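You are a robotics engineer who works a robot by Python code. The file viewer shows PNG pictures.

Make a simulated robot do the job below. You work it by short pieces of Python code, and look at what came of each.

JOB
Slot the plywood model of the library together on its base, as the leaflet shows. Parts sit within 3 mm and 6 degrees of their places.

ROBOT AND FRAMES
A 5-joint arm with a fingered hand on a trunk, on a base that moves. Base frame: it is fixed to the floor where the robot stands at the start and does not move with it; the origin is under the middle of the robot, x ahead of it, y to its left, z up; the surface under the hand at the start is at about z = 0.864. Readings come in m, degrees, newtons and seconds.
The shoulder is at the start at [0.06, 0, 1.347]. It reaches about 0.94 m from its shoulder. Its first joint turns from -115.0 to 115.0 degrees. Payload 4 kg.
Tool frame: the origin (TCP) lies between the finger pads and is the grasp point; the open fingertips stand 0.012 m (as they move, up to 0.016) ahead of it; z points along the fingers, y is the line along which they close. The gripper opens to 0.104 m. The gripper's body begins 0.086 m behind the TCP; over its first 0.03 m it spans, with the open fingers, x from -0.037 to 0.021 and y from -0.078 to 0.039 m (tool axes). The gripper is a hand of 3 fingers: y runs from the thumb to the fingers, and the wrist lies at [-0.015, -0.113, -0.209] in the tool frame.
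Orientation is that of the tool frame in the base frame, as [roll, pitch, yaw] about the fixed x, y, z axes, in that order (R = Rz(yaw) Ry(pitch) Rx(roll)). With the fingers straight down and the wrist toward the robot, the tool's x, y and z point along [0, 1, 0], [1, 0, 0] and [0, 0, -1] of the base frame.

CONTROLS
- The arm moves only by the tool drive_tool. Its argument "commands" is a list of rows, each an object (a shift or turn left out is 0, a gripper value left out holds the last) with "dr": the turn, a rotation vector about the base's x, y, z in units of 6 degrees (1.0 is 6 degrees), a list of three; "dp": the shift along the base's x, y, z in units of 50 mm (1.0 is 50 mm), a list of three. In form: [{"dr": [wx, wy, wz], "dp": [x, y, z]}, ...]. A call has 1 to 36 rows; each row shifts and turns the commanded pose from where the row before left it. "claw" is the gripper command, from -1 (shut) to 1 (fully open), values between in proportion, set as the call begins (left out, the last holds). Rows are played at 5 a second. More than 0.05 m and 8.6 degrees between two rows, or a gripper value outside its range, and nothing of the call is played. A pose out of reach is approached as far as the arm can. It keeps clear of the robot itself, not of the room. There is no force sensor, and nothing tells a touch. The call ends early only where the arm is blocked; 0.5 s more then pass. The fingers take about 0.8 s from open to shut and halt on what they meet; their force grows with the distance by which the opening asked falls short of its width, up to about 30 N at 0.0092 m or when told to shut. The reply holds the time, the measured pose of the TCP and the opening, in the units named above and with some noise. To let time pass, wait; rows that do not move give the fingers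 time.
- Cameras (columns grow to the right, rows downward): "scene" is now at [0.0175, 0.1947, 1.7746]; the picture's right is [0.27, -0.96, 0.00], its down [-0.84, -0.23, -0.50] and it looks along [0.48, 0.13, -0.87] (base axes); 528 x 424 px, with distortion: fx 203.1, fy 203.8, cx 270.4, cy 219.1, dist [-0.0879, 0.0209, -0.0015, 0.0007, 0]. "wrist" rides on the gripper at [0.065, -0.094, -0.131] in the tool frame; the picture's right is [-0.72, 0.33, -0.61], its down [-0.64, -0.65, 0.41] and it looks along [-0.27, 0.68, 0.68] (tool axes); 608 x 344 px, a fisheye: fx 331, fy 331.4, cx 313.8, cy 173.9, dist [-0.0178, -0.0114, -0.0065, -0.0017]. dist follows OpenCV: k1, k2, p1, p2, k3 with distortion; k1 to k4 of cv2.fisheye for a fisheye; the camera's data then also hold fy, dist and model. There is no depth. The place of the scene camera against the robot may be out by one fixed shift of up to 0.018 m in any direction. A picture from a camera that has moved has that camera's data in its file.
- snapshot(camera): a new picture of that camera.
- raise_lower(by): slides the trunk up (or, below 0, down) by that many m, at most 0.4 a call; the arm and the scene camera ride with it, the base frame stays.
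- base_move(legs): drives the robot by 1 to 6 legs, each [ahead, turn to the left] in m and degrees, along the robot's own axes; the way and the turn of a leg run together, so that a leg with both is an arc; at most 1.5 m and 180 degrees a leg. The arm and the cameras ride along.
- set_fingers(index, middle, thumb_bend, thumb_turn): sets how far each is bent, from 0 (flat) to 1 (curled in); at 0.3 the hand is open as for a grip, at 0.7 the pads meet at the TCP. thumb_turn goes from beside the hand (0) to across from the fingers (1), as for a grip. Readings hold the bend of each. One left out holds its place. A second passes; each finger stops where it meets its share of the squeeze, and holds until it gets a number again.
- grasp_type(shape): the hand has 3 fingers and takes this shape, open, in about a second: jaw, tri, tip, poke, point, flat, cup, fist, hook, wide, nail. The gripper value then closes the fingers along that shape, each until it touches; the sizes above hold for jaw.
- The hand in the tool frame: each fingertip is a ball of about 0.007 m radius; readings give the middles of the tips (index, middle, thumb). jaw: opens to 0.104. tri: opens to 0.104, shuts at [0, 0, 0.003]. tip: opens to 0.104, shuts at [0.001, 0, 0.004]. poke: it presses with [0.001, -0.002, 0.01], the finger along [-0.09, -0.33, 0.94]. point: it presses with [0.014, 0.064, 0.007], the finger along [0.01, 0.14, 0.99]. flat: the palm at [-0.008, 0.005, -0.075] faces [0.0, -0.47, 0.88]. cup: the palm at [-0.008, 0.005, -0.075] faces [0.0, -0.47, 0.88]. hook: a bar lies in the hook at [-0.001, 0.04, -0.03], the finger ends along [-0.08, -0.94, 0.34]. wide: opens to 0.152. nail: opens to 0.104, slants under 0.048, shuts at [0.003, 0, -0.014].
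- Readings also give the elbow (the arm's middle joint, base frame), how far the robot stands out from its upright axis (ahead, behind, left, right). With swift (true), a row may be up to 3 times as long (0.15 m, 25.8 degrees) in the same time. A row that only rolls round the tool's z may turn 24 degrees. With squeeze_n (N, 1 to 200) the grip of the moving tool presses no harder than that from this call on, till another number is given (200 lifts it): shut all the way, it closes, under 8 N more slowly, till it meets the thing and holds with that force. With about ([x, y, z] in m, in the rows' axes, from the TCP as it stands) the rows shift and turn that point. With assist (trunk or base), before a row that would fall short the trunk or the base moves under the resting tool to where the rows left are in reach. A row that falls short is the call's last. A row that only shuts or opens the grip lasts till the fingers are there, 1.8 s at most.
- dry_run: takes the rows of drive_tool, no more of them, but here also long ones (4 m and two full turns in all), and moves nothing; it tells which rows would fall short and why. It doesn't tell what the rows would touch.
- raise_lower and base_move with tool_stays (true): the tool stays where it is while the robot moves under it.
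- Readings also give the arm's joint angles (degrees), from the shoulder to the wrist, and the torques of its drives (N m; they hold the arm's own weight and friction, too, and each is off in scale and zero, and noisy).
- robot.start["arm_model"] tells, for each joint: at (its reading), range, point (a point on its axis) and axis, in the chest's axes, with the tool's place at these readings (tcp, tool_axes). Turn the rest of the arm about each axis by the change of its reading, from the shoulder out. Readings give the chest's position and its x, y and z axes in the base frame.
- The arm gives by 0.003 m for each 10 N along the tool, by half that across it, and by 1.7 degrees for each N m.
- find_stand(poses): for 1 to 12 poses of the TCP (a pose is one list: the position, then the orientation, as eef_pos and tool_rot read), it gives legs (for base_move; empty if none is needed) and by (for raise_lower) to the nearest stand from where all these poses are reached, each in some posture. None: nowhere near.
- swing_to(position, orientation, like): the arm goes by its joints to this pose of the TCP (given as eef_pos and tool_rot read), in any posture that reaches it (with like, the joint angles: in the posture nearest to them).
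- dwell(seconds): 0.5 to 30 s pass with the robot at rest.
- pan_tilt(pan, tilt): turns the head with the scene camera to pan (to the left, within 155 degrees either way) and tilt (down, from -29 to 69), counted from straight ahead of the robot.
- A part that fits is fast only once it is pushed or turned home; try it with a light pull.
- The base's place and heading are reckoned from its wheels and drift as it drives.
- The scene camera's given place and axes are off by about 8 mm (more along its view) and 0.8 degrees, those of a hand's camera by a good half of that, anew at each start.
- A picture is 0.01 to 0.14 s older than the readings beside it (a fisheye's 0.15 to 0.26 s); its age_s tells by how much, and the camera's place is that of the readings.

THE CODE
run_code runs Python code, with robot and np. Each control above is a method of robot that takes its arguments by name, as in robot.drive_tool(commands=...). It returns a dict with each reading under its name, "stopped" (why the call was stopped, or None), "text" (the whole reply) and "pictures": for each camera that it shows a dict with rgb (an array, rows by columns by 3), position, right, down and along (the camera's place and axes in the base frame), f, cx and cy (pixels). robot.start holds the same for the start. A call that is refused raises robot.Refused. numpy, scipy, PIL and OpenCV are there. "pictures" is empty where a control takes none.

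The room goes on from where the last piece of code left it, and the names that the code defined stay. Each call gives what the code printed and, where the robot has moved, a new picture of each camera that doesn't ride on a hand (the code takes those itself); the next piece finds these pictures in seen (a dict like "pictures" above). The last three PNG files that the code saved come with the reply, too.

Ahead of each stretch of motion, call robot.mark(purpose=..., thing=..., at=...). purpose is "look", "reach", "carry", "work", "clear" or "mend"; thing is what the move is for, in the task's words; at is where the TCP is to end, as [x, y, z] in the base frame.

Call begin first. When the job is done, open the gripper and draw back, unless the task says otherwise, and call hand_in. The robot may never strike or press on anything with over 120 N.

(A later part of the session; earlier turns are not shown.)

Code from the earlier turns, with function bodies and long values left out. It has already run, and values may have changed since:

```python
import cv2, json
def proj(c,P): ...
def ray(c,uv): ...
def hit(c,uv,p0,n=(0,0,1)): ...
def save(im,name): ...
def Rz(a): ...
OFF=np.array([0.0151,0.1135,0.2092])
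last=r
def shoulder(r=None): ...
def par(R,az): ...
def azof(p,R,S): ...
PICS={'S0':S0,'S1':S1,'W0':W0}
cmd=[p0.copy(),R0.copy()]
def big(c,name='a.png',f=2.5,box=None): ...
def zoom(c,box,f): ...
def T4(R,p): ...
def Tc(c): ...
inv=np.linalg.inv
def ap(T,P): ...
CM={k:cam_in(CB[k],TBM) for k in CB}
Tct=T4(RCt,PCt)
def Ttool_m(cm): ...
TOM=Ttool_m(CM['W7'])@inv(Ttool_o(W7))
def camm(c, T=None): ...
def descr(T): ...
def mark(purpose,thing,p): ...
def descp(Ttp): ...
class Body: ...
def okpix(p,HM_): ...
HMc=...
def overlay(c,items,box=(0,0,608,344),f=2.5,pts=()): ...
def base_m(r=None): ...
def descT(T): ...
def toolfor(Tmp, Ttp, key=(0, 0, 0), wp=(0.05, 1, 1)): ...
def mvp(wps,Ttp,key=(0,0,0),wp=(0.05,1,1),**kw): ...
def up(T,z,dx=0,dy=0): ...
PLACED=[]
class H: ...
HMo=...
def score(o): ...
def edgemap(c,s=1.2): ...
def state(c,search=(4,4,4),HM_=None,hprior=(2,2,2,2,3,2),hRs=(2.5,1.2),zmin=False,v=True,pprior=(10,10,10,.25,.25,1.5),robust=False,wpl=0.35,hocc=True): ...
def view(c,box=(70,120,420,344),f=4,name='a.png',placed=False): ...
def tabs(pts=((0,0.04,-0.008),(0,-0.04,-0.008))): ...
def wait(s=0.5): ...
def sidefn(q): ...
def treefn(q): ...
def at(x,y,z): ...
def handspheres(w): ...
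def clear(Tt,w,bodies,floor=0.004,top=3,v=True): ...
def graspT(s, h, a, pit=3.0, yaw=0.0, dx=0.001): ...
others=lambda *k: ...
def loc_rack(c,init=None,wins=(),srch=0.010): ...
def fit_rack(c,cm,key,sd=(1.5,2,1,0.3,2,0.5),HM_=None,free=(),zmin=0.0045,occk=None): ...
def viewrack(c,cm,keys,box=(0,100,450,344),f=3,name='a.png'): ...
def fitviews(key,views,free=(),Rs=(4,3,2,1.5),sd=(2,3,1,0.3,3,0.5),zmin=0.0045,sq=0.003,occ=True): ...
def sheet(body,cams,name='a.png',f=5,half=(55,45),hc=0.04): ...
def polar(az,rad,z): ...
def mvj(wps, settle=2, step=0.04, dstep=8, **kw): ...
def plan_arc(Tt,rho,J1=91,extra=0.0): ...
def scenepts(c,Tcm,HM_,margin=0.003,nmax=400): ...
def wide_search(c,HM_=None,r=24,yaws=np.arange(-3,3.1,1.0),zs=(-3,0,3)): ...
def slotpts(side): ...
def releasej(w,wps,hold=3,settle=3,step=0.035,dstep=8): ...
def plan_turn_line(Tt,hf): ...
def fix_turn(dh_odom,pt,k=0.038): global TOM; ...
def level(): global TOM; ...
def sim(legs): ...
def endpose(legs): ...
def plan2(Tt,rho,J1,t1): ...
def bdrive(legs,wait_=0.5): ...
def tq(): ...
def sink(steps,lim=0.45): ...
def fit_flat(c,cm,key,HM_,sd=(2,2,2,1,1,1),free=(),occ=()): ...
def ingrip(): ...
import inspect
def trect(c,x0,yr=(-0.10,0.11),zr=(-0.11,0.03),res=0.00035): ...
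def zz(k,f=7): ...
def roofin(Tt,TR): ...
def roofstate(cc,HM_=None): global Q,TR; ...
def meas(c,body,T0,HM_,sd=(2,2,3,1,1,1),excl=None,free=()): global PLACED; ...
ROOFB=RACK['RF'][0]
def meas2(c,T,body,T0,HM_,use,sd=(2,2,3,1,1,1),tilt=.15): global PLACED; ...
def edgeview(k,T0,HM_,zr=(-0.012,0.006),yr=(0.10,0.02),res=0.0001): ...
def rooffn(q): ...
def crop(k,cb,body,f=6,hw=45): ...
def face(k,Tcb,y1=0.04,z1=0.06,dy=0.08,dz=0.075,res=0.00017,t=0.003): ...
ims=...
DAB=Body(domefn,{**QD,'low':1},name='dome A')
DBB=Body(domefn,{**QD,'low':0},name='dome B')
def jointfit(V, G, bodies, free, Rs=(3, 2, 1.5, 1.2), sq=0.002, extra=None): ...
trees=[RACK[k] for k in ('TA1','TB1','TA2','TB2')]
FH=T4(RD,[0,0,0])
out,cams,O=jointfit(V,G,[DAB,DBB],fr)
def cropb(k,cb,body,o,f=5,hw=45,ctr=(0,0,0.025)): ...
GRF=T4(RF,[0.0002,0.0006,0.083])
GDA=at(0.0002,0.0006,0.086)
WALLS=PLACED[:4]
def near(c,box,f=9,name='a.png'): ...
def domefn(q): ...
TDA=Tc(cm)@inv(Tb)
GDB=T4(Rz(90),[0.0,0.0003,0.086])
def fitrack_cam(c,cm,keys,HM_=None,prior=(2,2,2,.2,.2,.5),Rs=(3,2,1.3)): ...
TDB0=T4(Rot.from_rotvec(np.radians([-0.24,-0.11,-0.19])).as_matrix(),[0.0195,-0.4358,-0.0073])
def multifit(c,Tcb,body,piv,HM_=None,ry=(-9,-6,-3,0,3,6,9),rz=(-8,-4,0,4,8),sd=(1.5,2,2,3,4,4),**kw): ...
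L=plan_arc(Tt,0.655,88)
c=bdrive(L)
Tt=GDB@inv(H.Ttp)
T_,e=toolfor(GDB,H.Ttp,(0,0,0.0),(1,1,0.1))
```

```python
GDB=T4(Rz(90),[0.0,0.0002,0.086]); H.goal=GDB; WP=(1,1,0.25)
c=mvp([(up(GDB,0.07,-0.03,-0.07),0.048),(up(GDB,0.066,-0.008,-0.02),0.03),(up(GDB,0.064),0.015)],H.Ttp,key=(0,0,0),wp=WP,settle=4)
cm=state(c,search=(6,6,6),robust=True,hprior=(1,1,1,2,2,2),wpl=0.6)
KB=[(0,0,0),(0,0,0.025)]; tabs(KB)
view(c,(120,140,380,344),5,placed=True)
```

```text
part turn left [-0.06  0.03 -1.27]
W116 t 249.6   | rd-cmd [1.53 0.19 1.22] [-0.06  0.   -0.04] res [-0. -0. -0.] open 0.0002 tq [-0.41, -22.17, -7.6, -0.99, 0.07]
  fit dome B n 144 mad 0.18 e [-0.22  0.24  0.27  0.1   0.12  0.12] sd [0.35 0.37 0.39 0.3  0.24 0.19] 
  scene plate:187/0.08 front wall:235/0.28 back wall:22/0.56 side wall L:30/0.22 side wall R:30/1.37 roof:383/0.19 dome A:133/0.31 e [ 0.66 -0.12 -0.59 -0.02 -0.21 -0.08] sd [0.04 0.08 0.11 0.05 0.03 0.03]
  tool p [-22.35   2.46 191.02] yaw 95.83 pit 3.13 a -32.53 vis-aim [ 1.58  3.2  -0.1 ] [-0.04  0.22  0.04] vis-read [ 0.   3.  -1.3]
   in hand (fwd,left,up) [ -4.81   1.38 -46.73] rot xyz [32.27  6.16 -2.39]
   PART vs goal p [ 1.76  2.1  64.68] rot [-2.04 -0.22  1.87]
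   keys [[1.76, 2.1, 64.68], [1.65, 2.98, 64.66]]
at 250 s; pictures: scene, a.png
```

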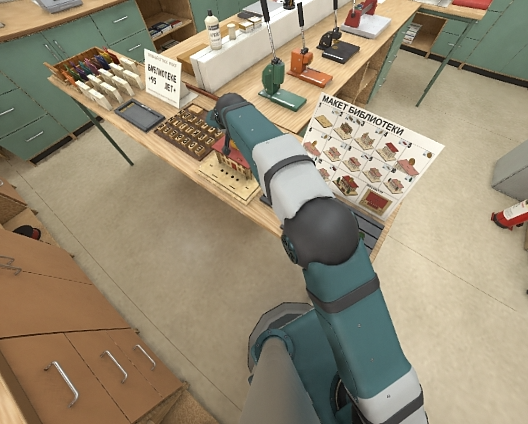

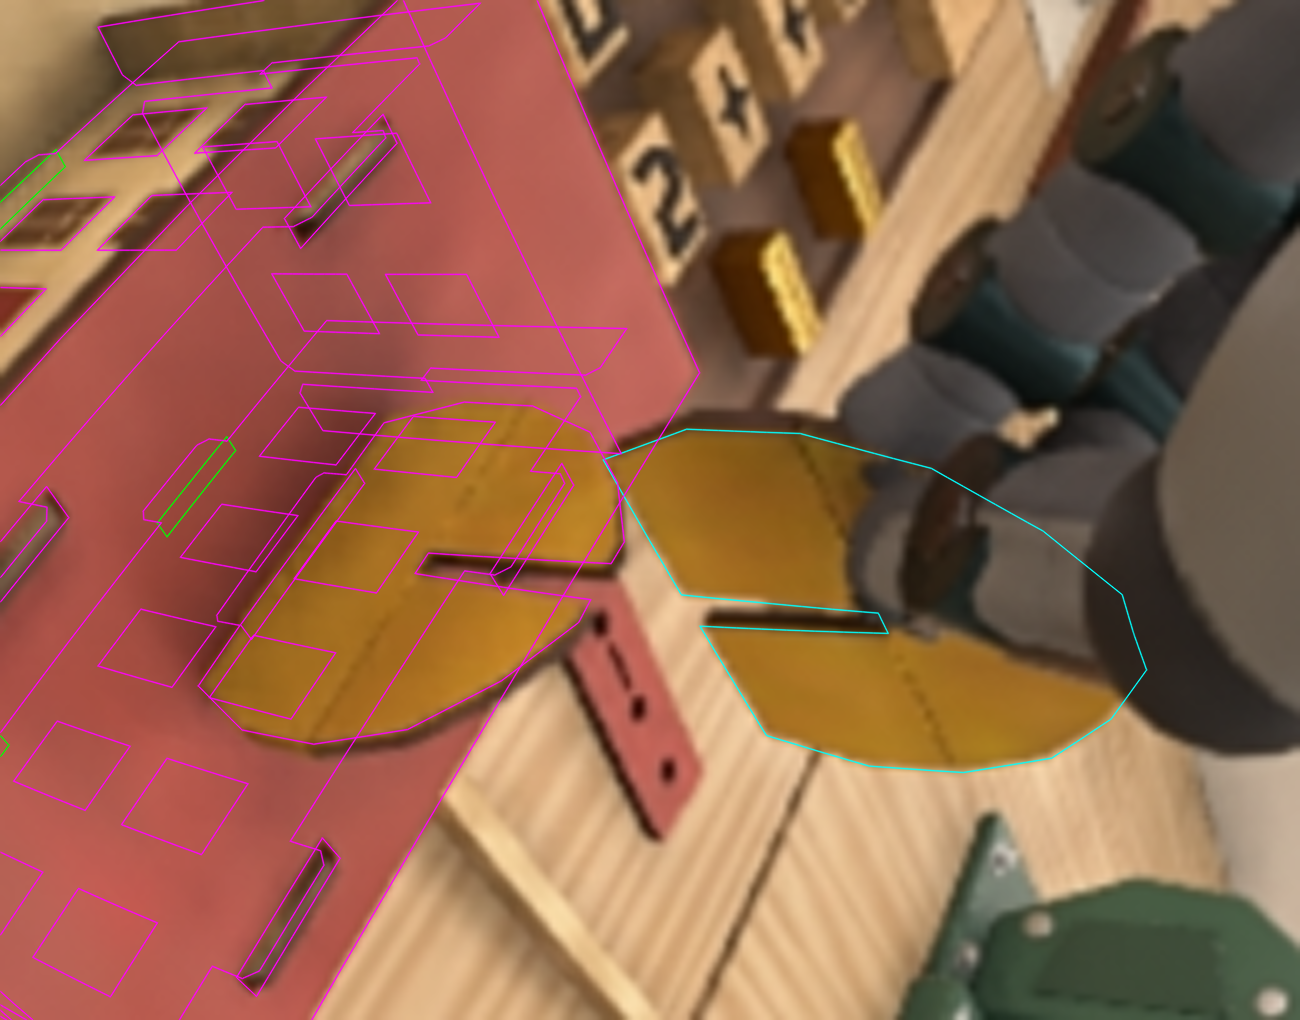

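```python
H.Tcb,H.o=multifit(c,H.Tcb,DBB,DBB.piv,ry=(-2,0,2),rz=(-3,0,3))
Tb116=Tc(CM['W116'])@inv(H.Tcb)
roofocc=[(ROOFB,GRF)]
G={'A':[DAB,T4(TDA[:3,:3],[0.0002,0.0003,0.086]),(0.2,0.4,0.2,0.3,1.5,0.7)],'B':[DBB,Tb116,(3,3,3,3,3,3)],'Ah':[DAB,out['h'],(1,2,2,3,4,4)],'B0':[DBB,TDB0,(0.7,2,0.7,0.3,1,0.5)]}
DAB.piv=(0,0,0)
V=[('W109',Tc(CM['W109']),'A',HMo,0.0865,0.2,[]),('W116',Tc(CM['W116']),'A',HMc,0.0865,0.2,[(DBB,Tb116)]),('W116',Tc(CM['W116']),'B',HMc,None,0,[]),('W103',FH@Tct,'Ah',HMc,None,0,[]),('W60',Tc(CM['W60']),'B0',HMo,0.0045,0.6,trees),('W111',Tc(CM['W111']),'B0',HMo,0.0045,0.6,trees)]
fr=('w0','w1','h1','w2','h2','w3','h3','w4','h4','w5','h5','H','sz','sb','hw','tb','wt','wm','wb','wn')
o2,cams,O=jointfit(V,G,[DAB,DBB],fr,sq=0.001)
print(descT(T4(o2['B'][:3,:3]@GDB[:3,:3].T,o2['B'][:3,3]-GDB[:3,3])))
Ttp=inv(Ttool_m(CM['W116']))@o2['B']; print(descp(Ttp),'tips in part',(ap(inv(Ttp),np.array(last['fingertips']))*1e3).round(1).tolist())
save(np.hstack([cropb(V[i][0],cams[i],G[V[i][2]][0],O[i],5,65) for i in (1,2)]),'a.png')
```

```text
95.8 mad 0.18 n 145 in hand (fwd,left,up) [ -4.92   1.46 -46.52] rot xyz [32.33  6.17 -2.32]
   95.8 mad 0.18 n 145 in hand (fwd,left,up) [ -4.94   1.47 -46.49] rot xyz [32.34  6.17 -2.31]
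   94.8 mad 0.19 n 144 in hand (fwd,left,up) [ -4.94   1.47 -46.49] rot xyz [32.35  6.19 -2.3 ]
   94.8 mad 0.19 n 144 in hand (fwd,left,up) [ -4.93   1.47 -46.5 ] rot xyz [32.34  6.18 -2.31]
[('W109', 'A', 115, 0.16), ('W116', 'A', 133, 0.17), ('W116', 'B', 148, 0.16), ('W103', 'Ah', 113, 0.09), ('W60', 'B0', 109, 0.1), ('W111', 'B0', 109, 0.2)]
{'w0': (25.91, np.float64(0.15)), 'w1': (30.96, np.float64(0.12)), 'h1': (12.51, np.float64(0.38)), 'w2': (30.77, np.float64(0.12)), 'h2': (25.31, np.float64(0.38)), 'w3': (25.82, np.float64(0.2)), 'h3': (37.92, np.float64(0.32)), 'w4': (16.75, np.float64(0.33)), 'h4': (47.15, np.float64(0.34)), 'w5': (6.62, np.float64(0.39)), 'h5': (53.24, np.float64(0.32)), 'H': (53.17, np.float64(0.32)), 'sz': (24.37, np.float64(0.36)), 'sb': (25.22, np.float64(0.42)), 'hw': (14.84, np.float64(0.21)), 'tb': (5.61, np.float64(0.18)), 'wt': (2.82, np.float64(0.13)), 'wm': (2.47, np.float64(0.1)), 'wb': (2.51, np.float64(0.2)), 'wn': (2.26, np.float64(0.12))}
  A p [ 0.11  0.16 85.96] rot [-0.3  -0.52  1.02] sd [0.16 0.17 0.18 0.17 0.23 0.15]
  B p [ -0.45   0.43 152.55] rot [-1.74  2.33 92.62] sd [0.56 0.59 0.65 0.38 0.28 0.3 ]
  Ah p [ -3.69  -5.73 -43.81] rot [-0.26  4.22 -3.79] sd [0.37 0.26 0.6  0.44 0.31 0.27]
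  B0 p [  19.7  -435.99   -7.31] rot [-0.23  0.04 -0.2 ] sd [0.42 0.5  0.45 0.25 0.28 0.15]
p [-0.45  0.23 66.55] rot [-2.57  0.37  2.64]
in hand (fwd,left,up) [ -6.34   2.33 -43.8 ] rot xyz [32.91  6.44 -1.51] tips in part [[5.4, 25.4, 31.9], [6.2, 9.4, 43.5], [-5.6, 20.6, 37.1]]
at 250 s; pictures: a.png
```

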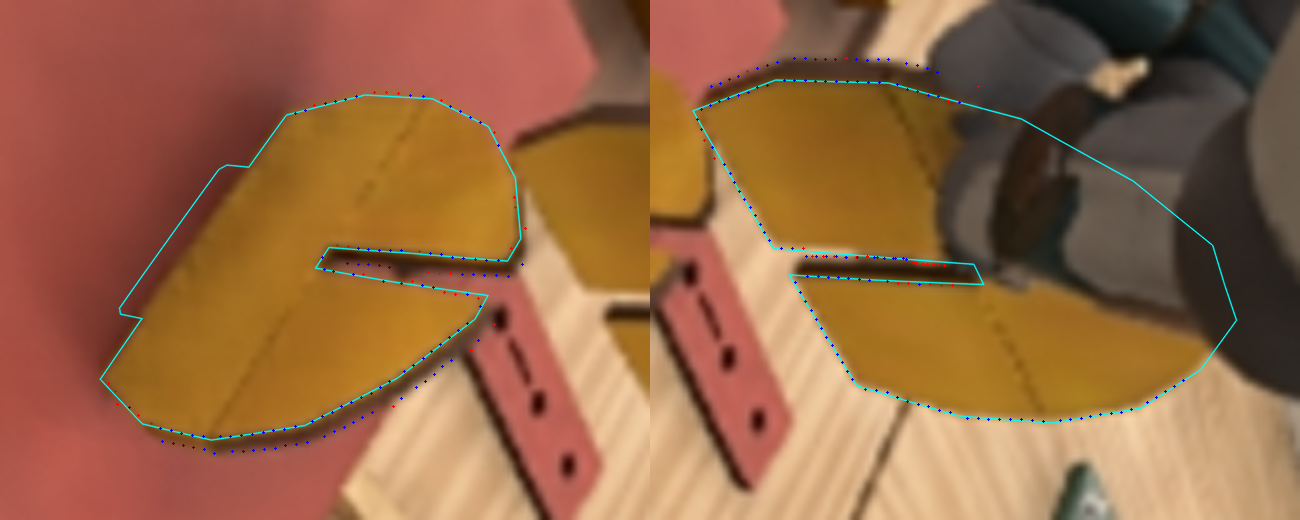

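```python
TDA=o2['A']; PLACED[5]=(DAB,TDA); H.Ttp=Ttp; H.Tcb=inv(Ttp)@Tct; level()
GDB=T4(Rz(90),[0.0,0.0003,0.086]); H.goal=GDB
c=mvp([(up(GDB,0.058),0.009),(up(GDB,0.036),0.011)],H.Ttp,key=(0,0,0.012),wp=WP,settle=4)
def state_x(c,**kw):
    return state(c,**kw)
cm=state(c,search=(3,3,3),robust=True,hprior=(0.5,0.5,0.5,2,2,2),wpl=0.6); tabs(KB)
print('tips in part',(ap(inv(H.Ttp),np.array(last['fingertips']))*1e3).round(1).tolist())
near(c,(200,195,330,315),5.3)
```

```text
part turn left [ 0.07 -0.04  1.5 ]
W117 t 251.0   | rd-cmd [-0.03 -1.4   0.49] [-0.27 -0.05  0.07] res [-0.  0.  0.] open 0.0002 tq [-0.27, -21.85, -7.81, -0.94, 0.07]
  fit dome B n 109 mad 0.24 e [-0.   -0.02  0.04  0.09  0.01  0.01] sd [0.25 0.3  0.3  0.44 0.26 0.14] 
  scene plate:200/0.09 front wall:314/0.27 back wall:17/0.55 side wall L:42/0.28 side wall R:62/1.30 roof:378/0.21 dome A:113/0.30 e [ 0.43 -0.93 -0.46 -0.3  -0.22 -0.05] sd [0.04 0.08 0.09 0.04 0.03 0.03]
  tool p [-22.92  -1.34 161.47] yaw 94.84 pit 5.75 a -32.87 vis-aim [-0.85 -2.35  1.03] [0.04 0.17 0.12] vis-read [-0.8 -1.   0.5]
   in hand (fwd,left,up) [ -6.46   2.23 -44.04] rot xyz [33.27  6.64 -0.26]
   PART vs goal p [-0.76 -2.36 36.82] rot [-0.48  0.52  2.77]
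   keys [[-0.76, -2.36, 36.82], [-0.54, -2.15, 36.81]]
tips in part [[5.7, 25.6, 32.0], [6.0, 9.7, 43.6], [-5.5, 21.1, 37.1]]
at 251 s; pictures: scene, a.png
```

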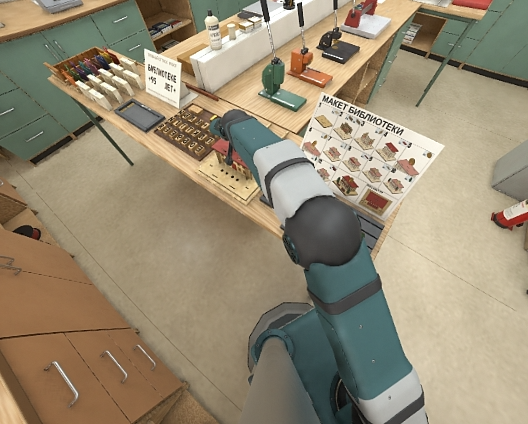

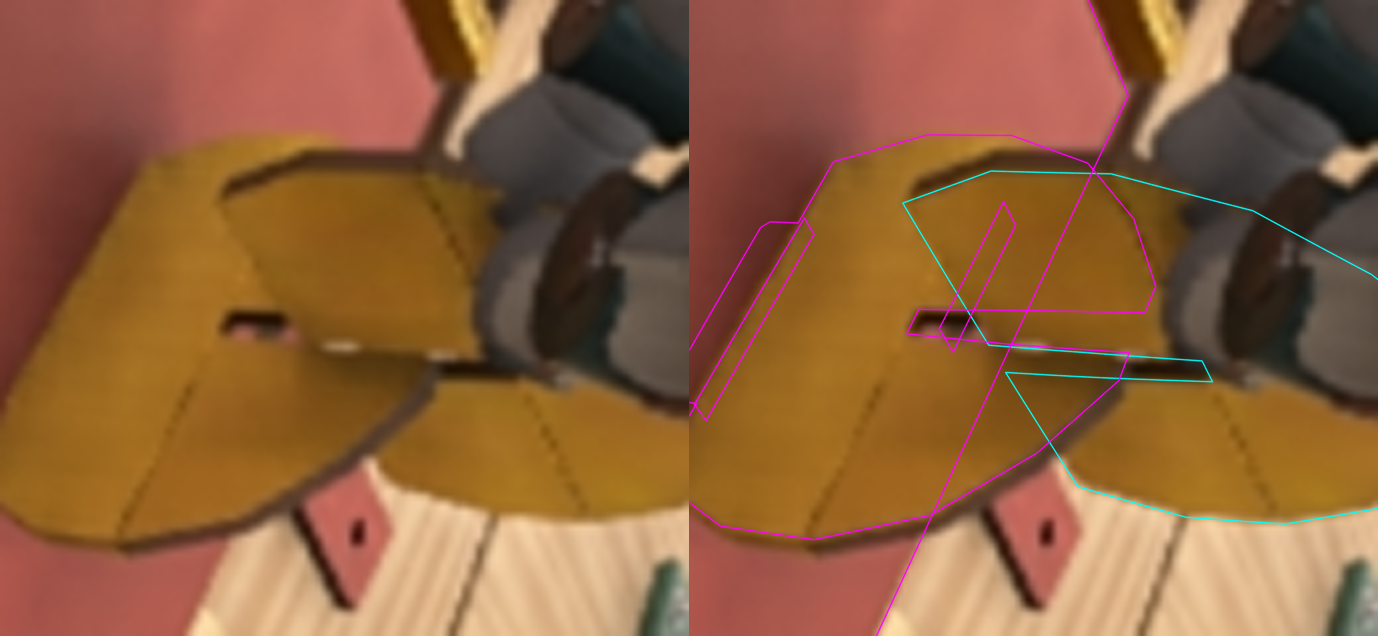

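```python
level()
c=mvp([(up(GDB,0.035),0.004)],H.Ttp,key=(0,0,0.01),wp=(1,1,0.7),settle=4)
cm=state(c,search=(3,3,3),robust=True,hprior=(0.5,0.5,0.5,2,2,2),wpl=0.6); tabs(KB)
print('tips in part',(ap(inv(H.Ttp),np.array(last['fingertips']))*1e3).round(1).tolist())
near(c,(200,195,330,315),5.3)
```

```text
part turn left [ 0.73 -0.4   2.05]
W118 t 252.1   | rd-cmd [-1.71  0.19 -0.12] [ 0.4   0.23 -0.21] res [-0.  0. -0.] open 0.0002 tq [-0.37, -21.96, -7.58, -0.96, 0.06]
  fit dome B n 112 mad 0.24 e [ 0.01 -0.06  0.04  0.16  0.02 -0.  ] sd [0.25 0.3  0.31 0.57 0.27 0.15] 
  scene plate:193/0.11 front wall:329/0.30 back wall:12/0.34 side wall L:45/0.30 side wall R:67/1.37 roof:365/0.21 dome A:131/0.25 e [-0.03 -1.05  0.34 -0.16 -0.17  0.08] sd [0.04 0.08 0.09 0.04 0.03 0.03]
  tool p [-22.33   1.59 159.37] yaw 93.77 pit 7.23 a -32.35 vis-aim [-0.2   0.81 -0.38] [ 0.56  0.4  -0.29] vis-read [ 1.5  0.6 -0.3]
   in hand (fwd,left,up) [ -6.46   2.61 -44.  ] rot xyz [34.19  6.63 -0.33]
   PART vs goal p [-0.94  1.15 34.3 ] rot [0.98 2.04 1.76]
   keys [[-0.94, 1.15, 34.3], [-0.04, 0.73, 34.28]]
tips in part [[5.7, 25.8, 31.8], [6.0, 10.0, 43.7], [-5.5, 21.4, 36.9]]
at 252 s; pictures: scene, a.png
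```

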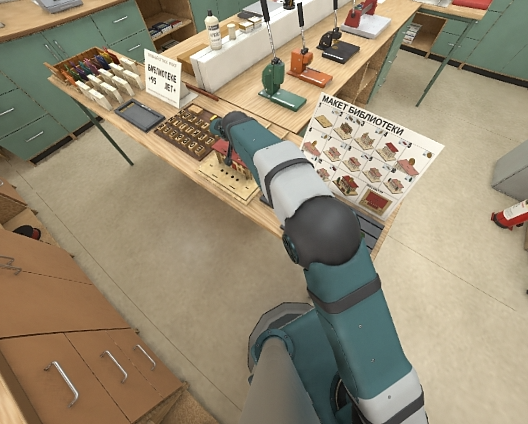

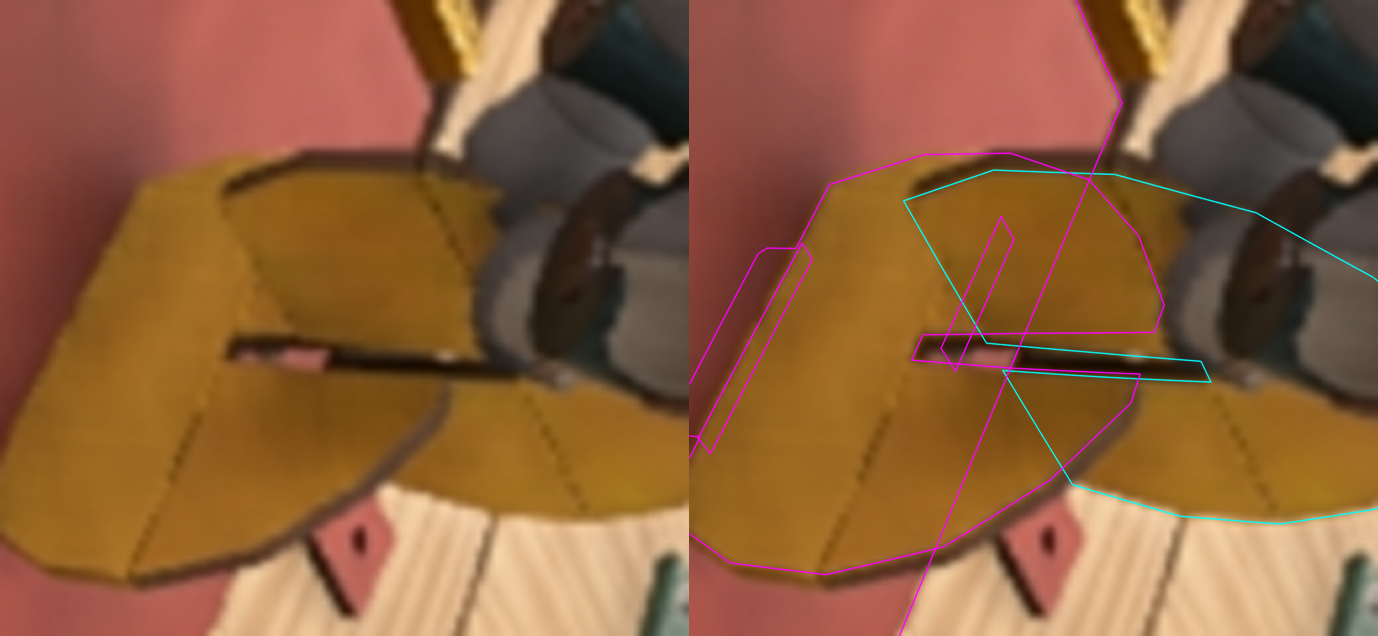

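```python
mark('work','dome B',(GDB@inv(H.Ttp))[:3,3])
c=sink([-7,-6],lim=0.35)
cm=state(c,search=(3,3,3),robust=True,hprior=(0.7,0.7,0.7,2,2,2),wpl=0.6); tabs(KB)
near(c,(200,195,330,315),5.3)
```

```text
trunk -7 t 252.9 dtq [-0.07  0.31  0.21 -0.07  0.03] 
  trunk -6 t 253.7 dtq [-0.02  0.6   0.06 -0.08  0.01] 
W119 t 254.2 tq [-0.31, -21.9, -7.56, -0.95, 0.08]
  fit dome B n 103 mad 0.25 e [-0.02 -0.04  0.05  0.17 -0.01  0.02] sd [0.31 0.39 0.38 0.68 0.32 0.19] 
  scene plate:202/0.11 front wall:358/0.28 back wall:7/0.22 side wall L:48/0.26 side wall R:76/1.38 roof:386/0.25 dome A:111/0.30 e [-0.66 -1.26  0.42 -0.1  -0.01  0.02] sd [0.04 0.07 0.09 0.04 0.03 0.03]
  tool p [-22.39   1.53 146.32] yaw 93.80 pit 7.26 a -32.34  vis-read [ 0.7  0.  -0.4]
   in hand (fwd,left,up) [ -6.36   2.86 -43.7 ] rot xyz [34.51  6.58 -0.69]
   PART vs goal p [-1.38  1.17 21.37] rot [1.15 2.4  1.48]
   keys [[-1.38, 1.17, 21.37], [-0.33, 0.68, 21.35]]
at 254 s; pictures: scene, a.png
```

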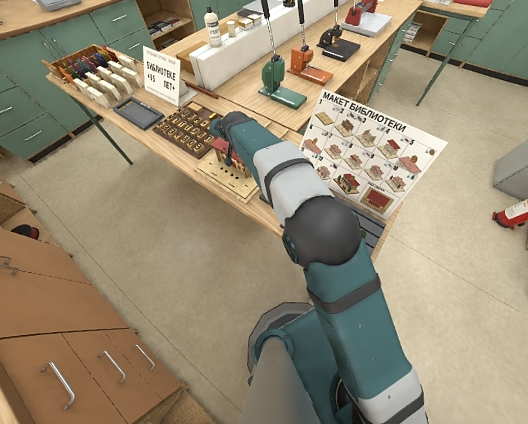

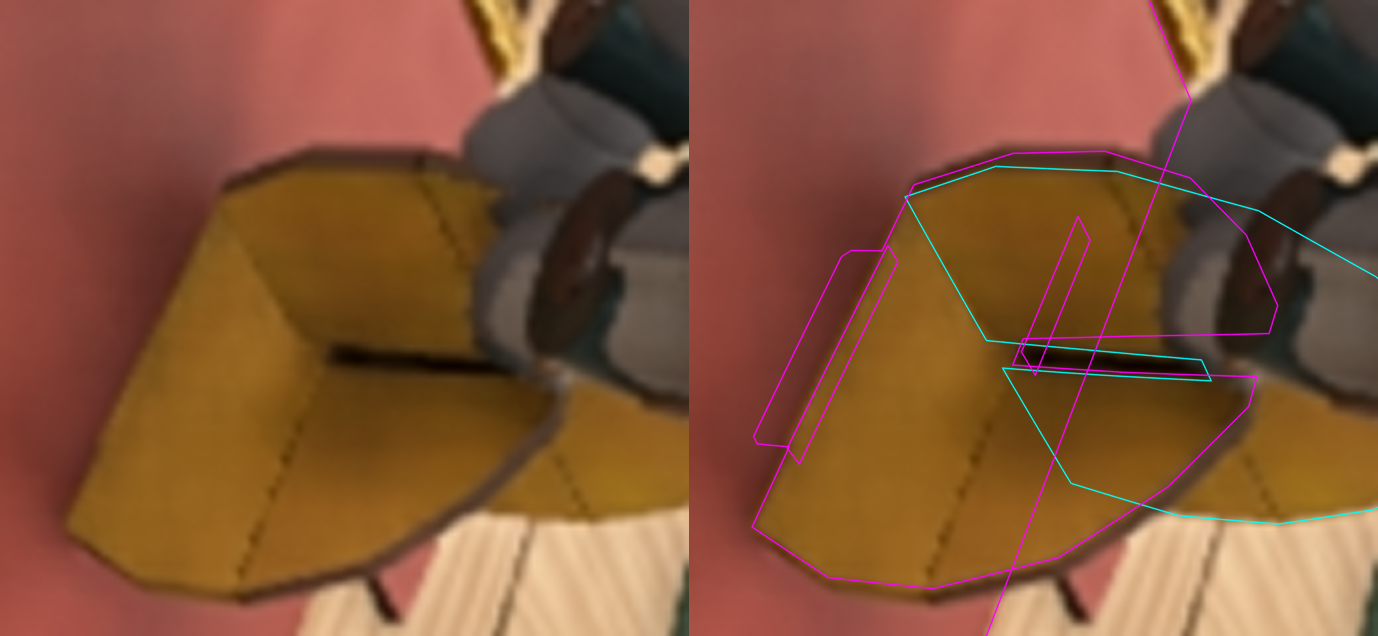

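```python
c=sink([-10,-8,-4],lim=0.5)
cm=state(c,search=(3,3,3),robust=True,hprior=(0.7,0.7,0.7,2,2,2),wpl=0.6); tabs(KB)
near(c,(210,185,340,315),5.3); print(last['fingertips'])
```

```text
trunk -10 t 255.1 dtq [ 0.09  0.55  0.14 -0.1  -0.01] 
  trunk -8 t 255.8 dtq [ 0.05  0.56  0.08 -0.07 -0.01] 
  trunk -4 t 256.5 dtq [ 0.1   0.85  0.79  0.06 -0.01] 
W120 t 257.0 tq [-0.45, -21.66, -6.83, -0.85, 0.11]
  fit dome B n 33 mad 0.23 e [ 0.17  0.11 -0.19 -0.45  0.35  0.23] sd [0.41 0.52 0.44 1.2  0.73 0.66] 
  scene plate:235/0.17 front wall:415/0.25 back wall:6/0.47 side wall L:49/0.25 side wall R:100/1.02 roof:342/0.32 dome A:78/0.30 e [-0.21 -1.    0.51 -0.21 -0.1  -0.16] sd [0.03 0.06 0.08 0.04 0.03 0.03]
  tool p [-21.34   0.47 123.88] yaw 93.84 pit 7.63 a -32.28  vis-read [-0.6 -0.5 -0.5]
   in hand (fwd,left,up) [ -8.71   1.46 -43.21] rot xyz [30.8  11.86  1.57]
   PART vs goal p [ 0.7  -2.03 -0.26] rot [-4.01 -1.37  1.99]
   keys [[0.7, -2.03, -0.26], [0.08, -0.29, -0.33]]
[[0.0065, 0.0032, 0.0025], [-0.0067, 0.0065, 0.0038], [-0.0019, -0.0068, 0.0022]]
at 257 s; pictures: scene, a.png
```

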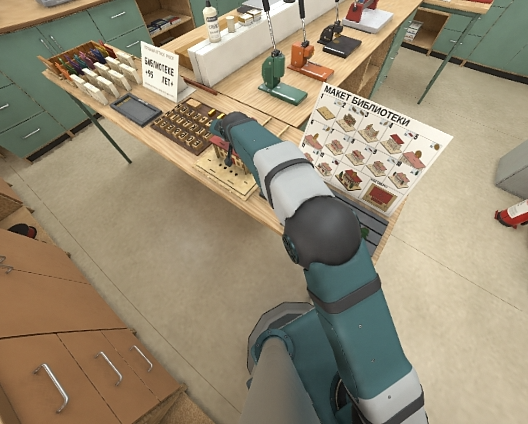

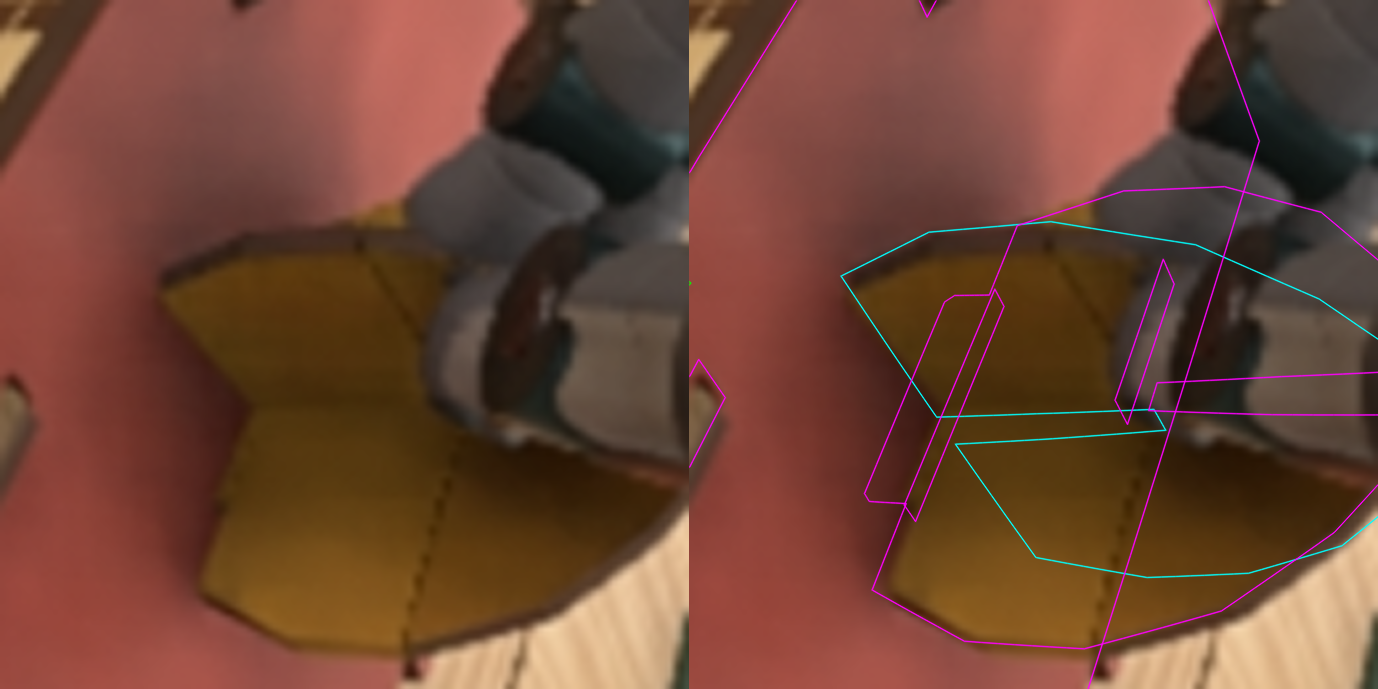

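```python
level(); Tt=TOM@T4(cmd[1],cmd[0]); p=Tt[:3,3]; pit,rol=par(cmd[1],azof(cmd[0],cmd[1],shoulder()))
mark('clear','dome B',p+[-0.04,-0.035,0.06])
c=releasej(0.017,[(p+[-0.016,0,0.021],pit,rol,0.014),(p+[-0.04,-0.035,0.06],pit-3,rol+8,0.03)],hold=3,settle=3)
H.body=None
PLACED[:]=WALLS+[(ROOFB,GRF)]; PLACED.append((Body(domefn,DAB.q,name='x'),TDA)); 
cm=state(c,search=(4,4,4),HM_=HMo,wpl=0.5); PLACED.pop()
G={'A':[DAB,GDA,(0.3,0.5,1,2,2,1.5)],'B':[DBB,GDB,(0.7,0.7,1,2,2,3)]}; DBB.piv=(0,0,0)
V=[(c['name'],Tc(cm),'A',HMo,0.0865,0.0,[(DBB,GDB)]),(c['name'],Tc(cm),'B',HMo,0.0865,0.0,[(DAB,GDA)])]
o2,cams,O=jointfit(V,G,[DAB,DBB],())
q=proj(cm,np.array([[0,0,0.11]]))[0].astype(int); box=(q[0]-65,q[1]-55,q[0]+65,q[1]+55)
save(np.hstack([zoom(c,box,5.3),overlay(c,[(DAB,Tc(cams[0]),(255,0,255)),(DBB,Tc(cams[1]),(0,255,255))],box,5.3,O)]),'a.png')
```

```text
W121 t 260.0   open 0.0169
  scene plate:207/0.08 front wall:275/0.29 back wall:18/0.35 side wall L:37/0.24 side wall R:58/1.14 roof:330/0.26 x:68/0.34 e [-1.04 -1.59  1.88 -0.41 -0.21  0.02] sd [0.06 0.1  0.14 0.07 0.05 0.04]
  tool p [-62.42 -34.67 183.19] yaw 89.21 pit 7.79 a -25.44 vis-aim [-1.08 -0.14 -0.69] [0.19 0.09 0.18] vis-read [-0.3 -0.7  0.1]
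[('W121', 'A', 56, 0.18), ('W121', 'B', 34, 0.16)]
{}
  A p [ 0.11  0.8  85.78] rot [0.39 1.19 0.56] sd [0.28 0.35 0.36 0.96 0.67 0.33]
  B p [ 0.07  0.46 86.48] rot [-1.67  1.88 93.23] sd [0.63 0.55 0.8  1.32 0.84 1.1 ]
at 260 s; pictures: scene, a.png
```

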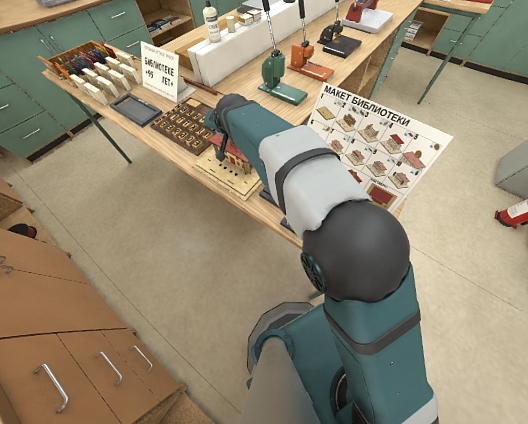

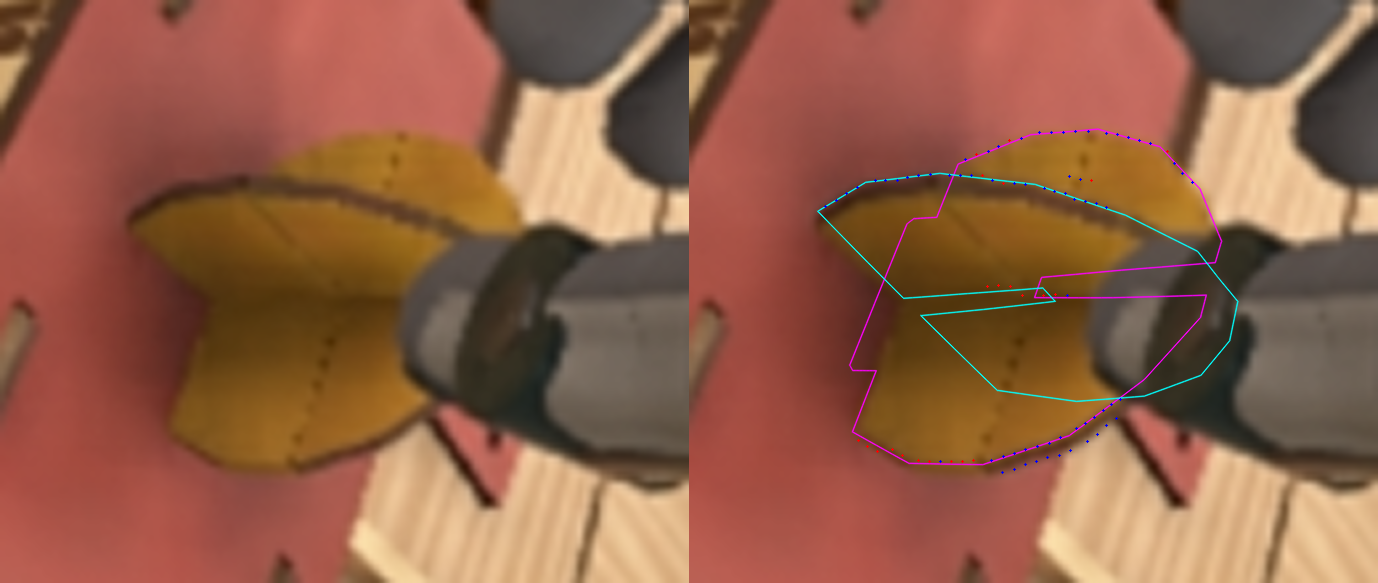

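```python
PLACED[:]=WALLS+[(ROOFB,GRF),(DAB,GDA),(DBB,T4(Rz(91.5),[0,0.0004,0.086]))]
cand=[]
for k,v in CM.items():
    if k in PICS and 'r' in PICS[k]:
        q=proj(v,np.array([[-0.125,y,0.07] for y in (-0.33,-0.37,-0.41,-0.45)])); ok=okpix(q,HMo)&((np.array([[-0.125,y,0.07] for y in (-0.33,-0.37,-0.41,-0.45)])-v['position'])@np.array(v['along'])>0.02)
        if ok.any(): cand.append((k,v['position'].round(3).tolist(),ok.astype(int).tolist()))
for x in cand: print(x)
save(zoom(PICS['W115'],(40,230,170,344),8),'a.png'); save(zoom(PICS['W5'],(0,50,130,160),8),'b.png')
```

```text
('W6', [-0.11, -0.372, 0.28], [1, 0, 0, 0])
('W59', [-0.144, -0.385, 0.231], [0, 0, 0, 1])
('W115', [-0.267, -0.388, 0.253], [1, 0, 0, 0])
at 260 s; pictures: a.png, b.png
```

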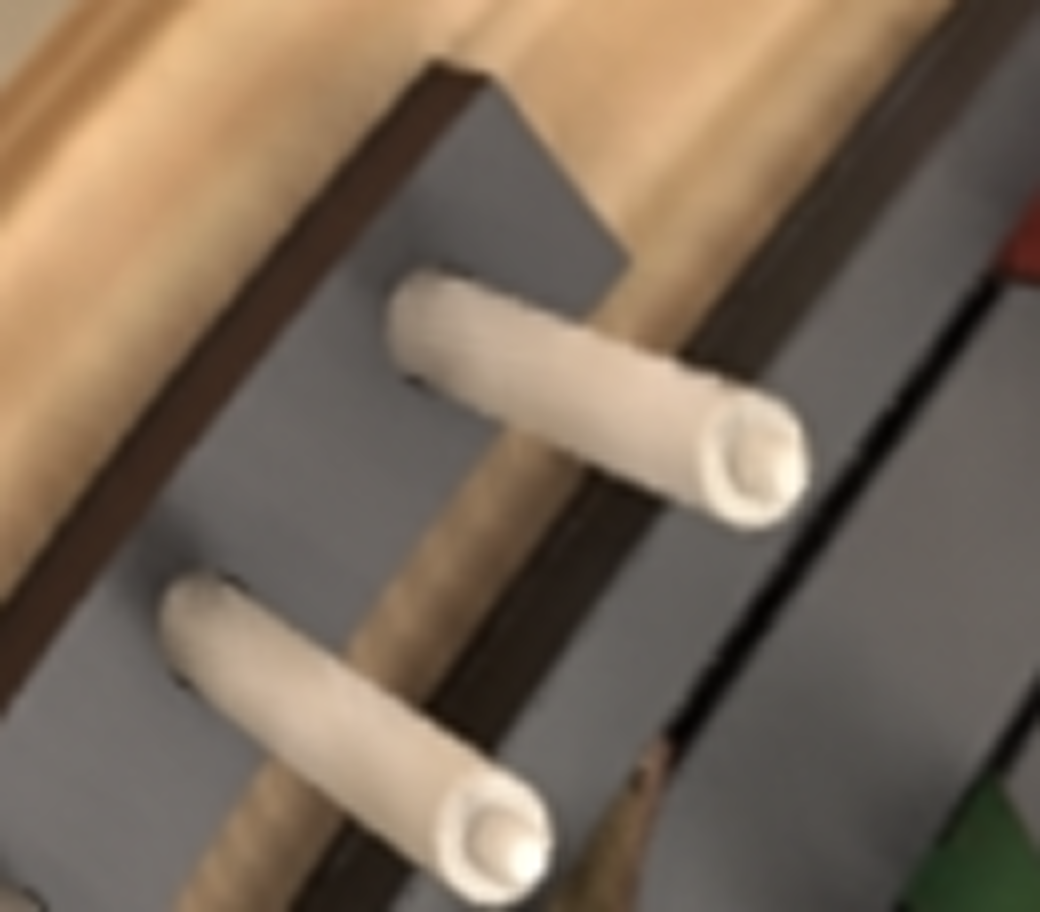

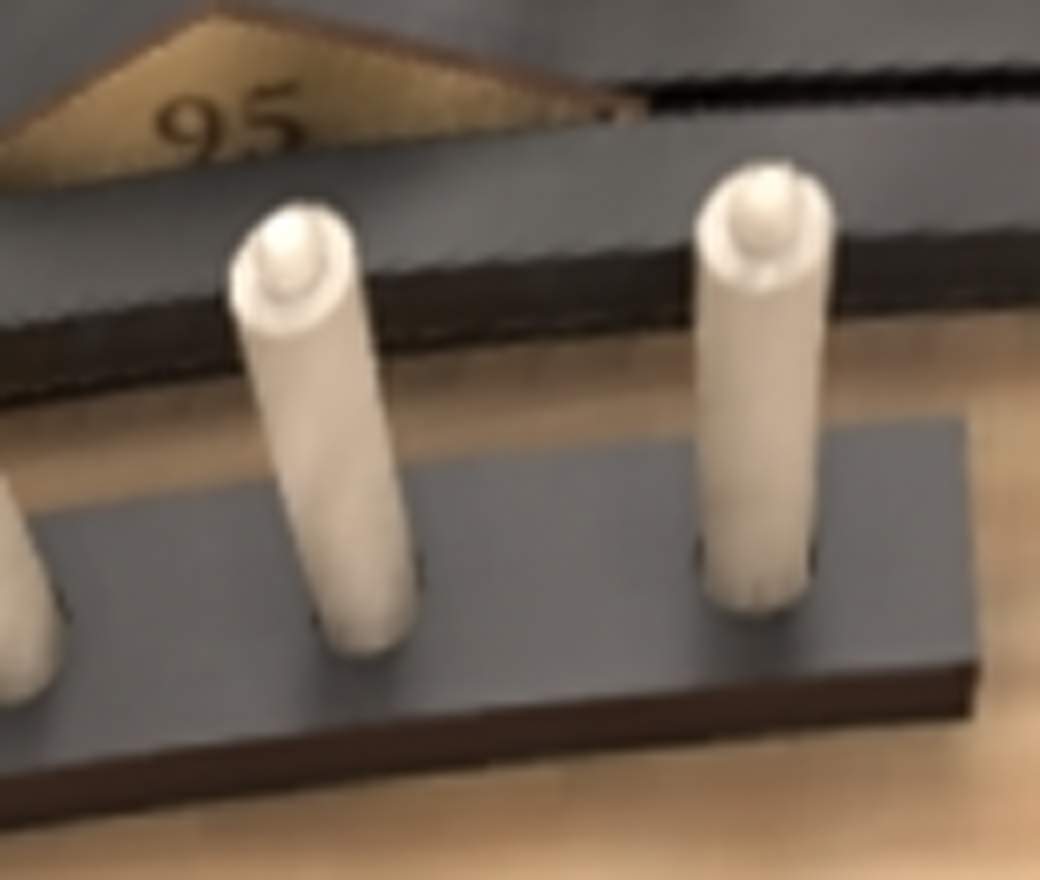

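```python
cm115=CM['W115']
def onvert(cm,uv,xy):
    d=ray(cm,np.array(uv,float)); o=np.array(cm['position']); t=np.dot(np.array(xy)-o[:2],d[:2])/np.dot(d[:2],d[:2]); P=o+t*d; return P[2],np.linalg.norm(P[:2]-xy),t
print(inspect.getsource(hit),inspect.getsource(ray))
for zb in (0.0,0.0035,0.007):
    for b,s_,t_ in (((94.5,269.5),(133.5,286.8),(137.6,288)),((65.5,307.6),(101.4,333.9),(105.1,336.4))):
        P=hit(cm115,np.array(b),zb); P=np.array(P).ravel(); print(zb,P.round(4),np.round(onvert(cm115,s_,P[:2]),4),np.round(onvert(cm115,t_,P[:2]),4))
ims=[]
for k in ('W6','W59','W58','W114'):
    ims.append(cv2.resize(np.ascontiguousarray(PICS[k]['rgb']).astype(np.uint8),None,fx=1.25,fy=1.25,interpolation=cv2.INTER_CUBIC))
save(np.vstack([np.hstack(ims[:2]),np.hstack(ims[2:4])]),'a.png')
save(zoom(PICS['W111'],(245,55,350,190),7),'b.png')
```

```text
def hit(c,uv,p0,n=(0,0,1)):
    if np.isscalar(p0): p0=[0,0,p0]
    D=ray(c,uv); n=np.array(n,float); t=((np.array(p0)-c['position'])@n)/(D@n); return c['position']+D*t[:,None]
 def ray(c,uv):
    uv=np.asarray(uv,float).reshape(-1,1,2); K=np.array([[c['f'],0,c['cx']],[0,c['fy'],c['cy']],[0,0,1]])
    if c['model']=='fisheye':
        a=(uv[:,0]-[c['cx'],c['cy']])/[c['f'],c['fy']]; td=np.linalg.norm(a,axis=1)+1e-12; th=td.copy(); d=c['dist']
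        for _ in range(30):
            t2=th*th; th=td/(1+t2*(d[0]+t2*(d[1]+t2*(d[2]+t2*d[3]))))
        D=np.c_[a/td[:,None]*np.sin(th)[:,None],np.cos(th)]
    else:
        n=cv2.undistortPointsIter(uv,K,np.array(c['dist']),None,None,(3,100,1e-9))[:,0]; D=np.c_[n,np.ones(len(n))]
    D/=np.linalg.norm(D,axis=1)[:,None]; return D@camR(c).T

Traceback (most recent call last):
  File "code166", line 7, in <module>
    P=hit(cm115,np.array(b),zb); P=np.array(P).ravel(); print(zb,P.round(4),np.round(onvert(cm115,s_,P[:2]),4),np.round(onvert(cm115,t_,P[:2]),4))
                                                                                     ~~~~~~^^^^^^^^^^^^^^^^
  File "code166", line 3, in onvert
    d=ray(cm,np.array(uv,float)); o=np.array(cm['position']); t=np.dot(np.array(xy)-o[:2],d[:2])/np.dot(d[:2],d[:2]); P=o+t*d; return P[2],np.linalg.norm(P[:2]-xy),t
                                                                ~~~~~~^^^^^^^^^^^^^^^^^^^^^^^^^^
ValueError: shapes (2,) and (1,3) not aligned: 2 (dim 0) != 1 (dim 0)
at 260 s; pictures: none, as the robot has not moved
```

```python
def onvert(cm,uv,xy):
    d=ray(cm,np.array(uv,float))[0]; o=np.array(cm['position']); t=np.dot(np.array(xy)-o[:2],d[:2])/np.dot(d[:2],d[:2]); P=o+t*d; return P[2],np.linalg.norm(P[:2]-xy),t
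for zb in (0.0,0.0035,0.007):
    for b,s_,t_ in (((94.5,269.5),(133.5,286.8),(137.6,288)),((65.5,307.6),(101.4,333.9),(105.1,336.4))):
        P=hit(cm115,np.array(b),zb); P=np.array(P).ravel(); print(zb,P.round(4),np.round(onvert(cm115,s_,P[:2]),4),np.round(onvert(cm115,t_,P[:2]),4))
ims=[]
for k in ('W6','W59','W58','W114'):
    ims.append(cv2.resize(np.ascontiguousarray(PICS[k]['rgb']).astype(np.uint8),None,fx=1.25,fy=1.25,interpolation=cv2.INTER_CUBIC))
save(np.vstack([np.hstack(ims[:2]),np.hstack(ims[2:4])]),'a.png')
save(np.rot90(zoom(PICS['W111'],(255,60,360,190),8),1).copy(),'b.png')
```

```text
0.0 [-0.1243 -0.3236  0.    ] [0.0595 0.0008 0.2484] [0.0644 0.0006 0.2445]
0.0 [-0.1248 -0.3686  0.    ] [0.0608 0.0003 0.2394] [0.0657 0.0004 0.2355]
0.0035 [-0.1263 -0.3245  0.0035] [0.0622 0.0008 0.2449] [0.067  0.0006 0.2412]
0.0035 [-0.1268 -0.3688  0.0035] [0.0634 0.0003 0.2361] [0.0683 0.0004 0.2322]
0.007 [-0.1283 -0.3254  0.007 ] [0.0649 0.0008 0.2415] [0.0696 0.0005 0.2378]
0.007 [-0.1287 -0.3691  0.007 ] [0.0661 0.0003 0.2328] [0.0709 0.0004 0.229 ]
at 260 s; pictures: a.png, b.png
```

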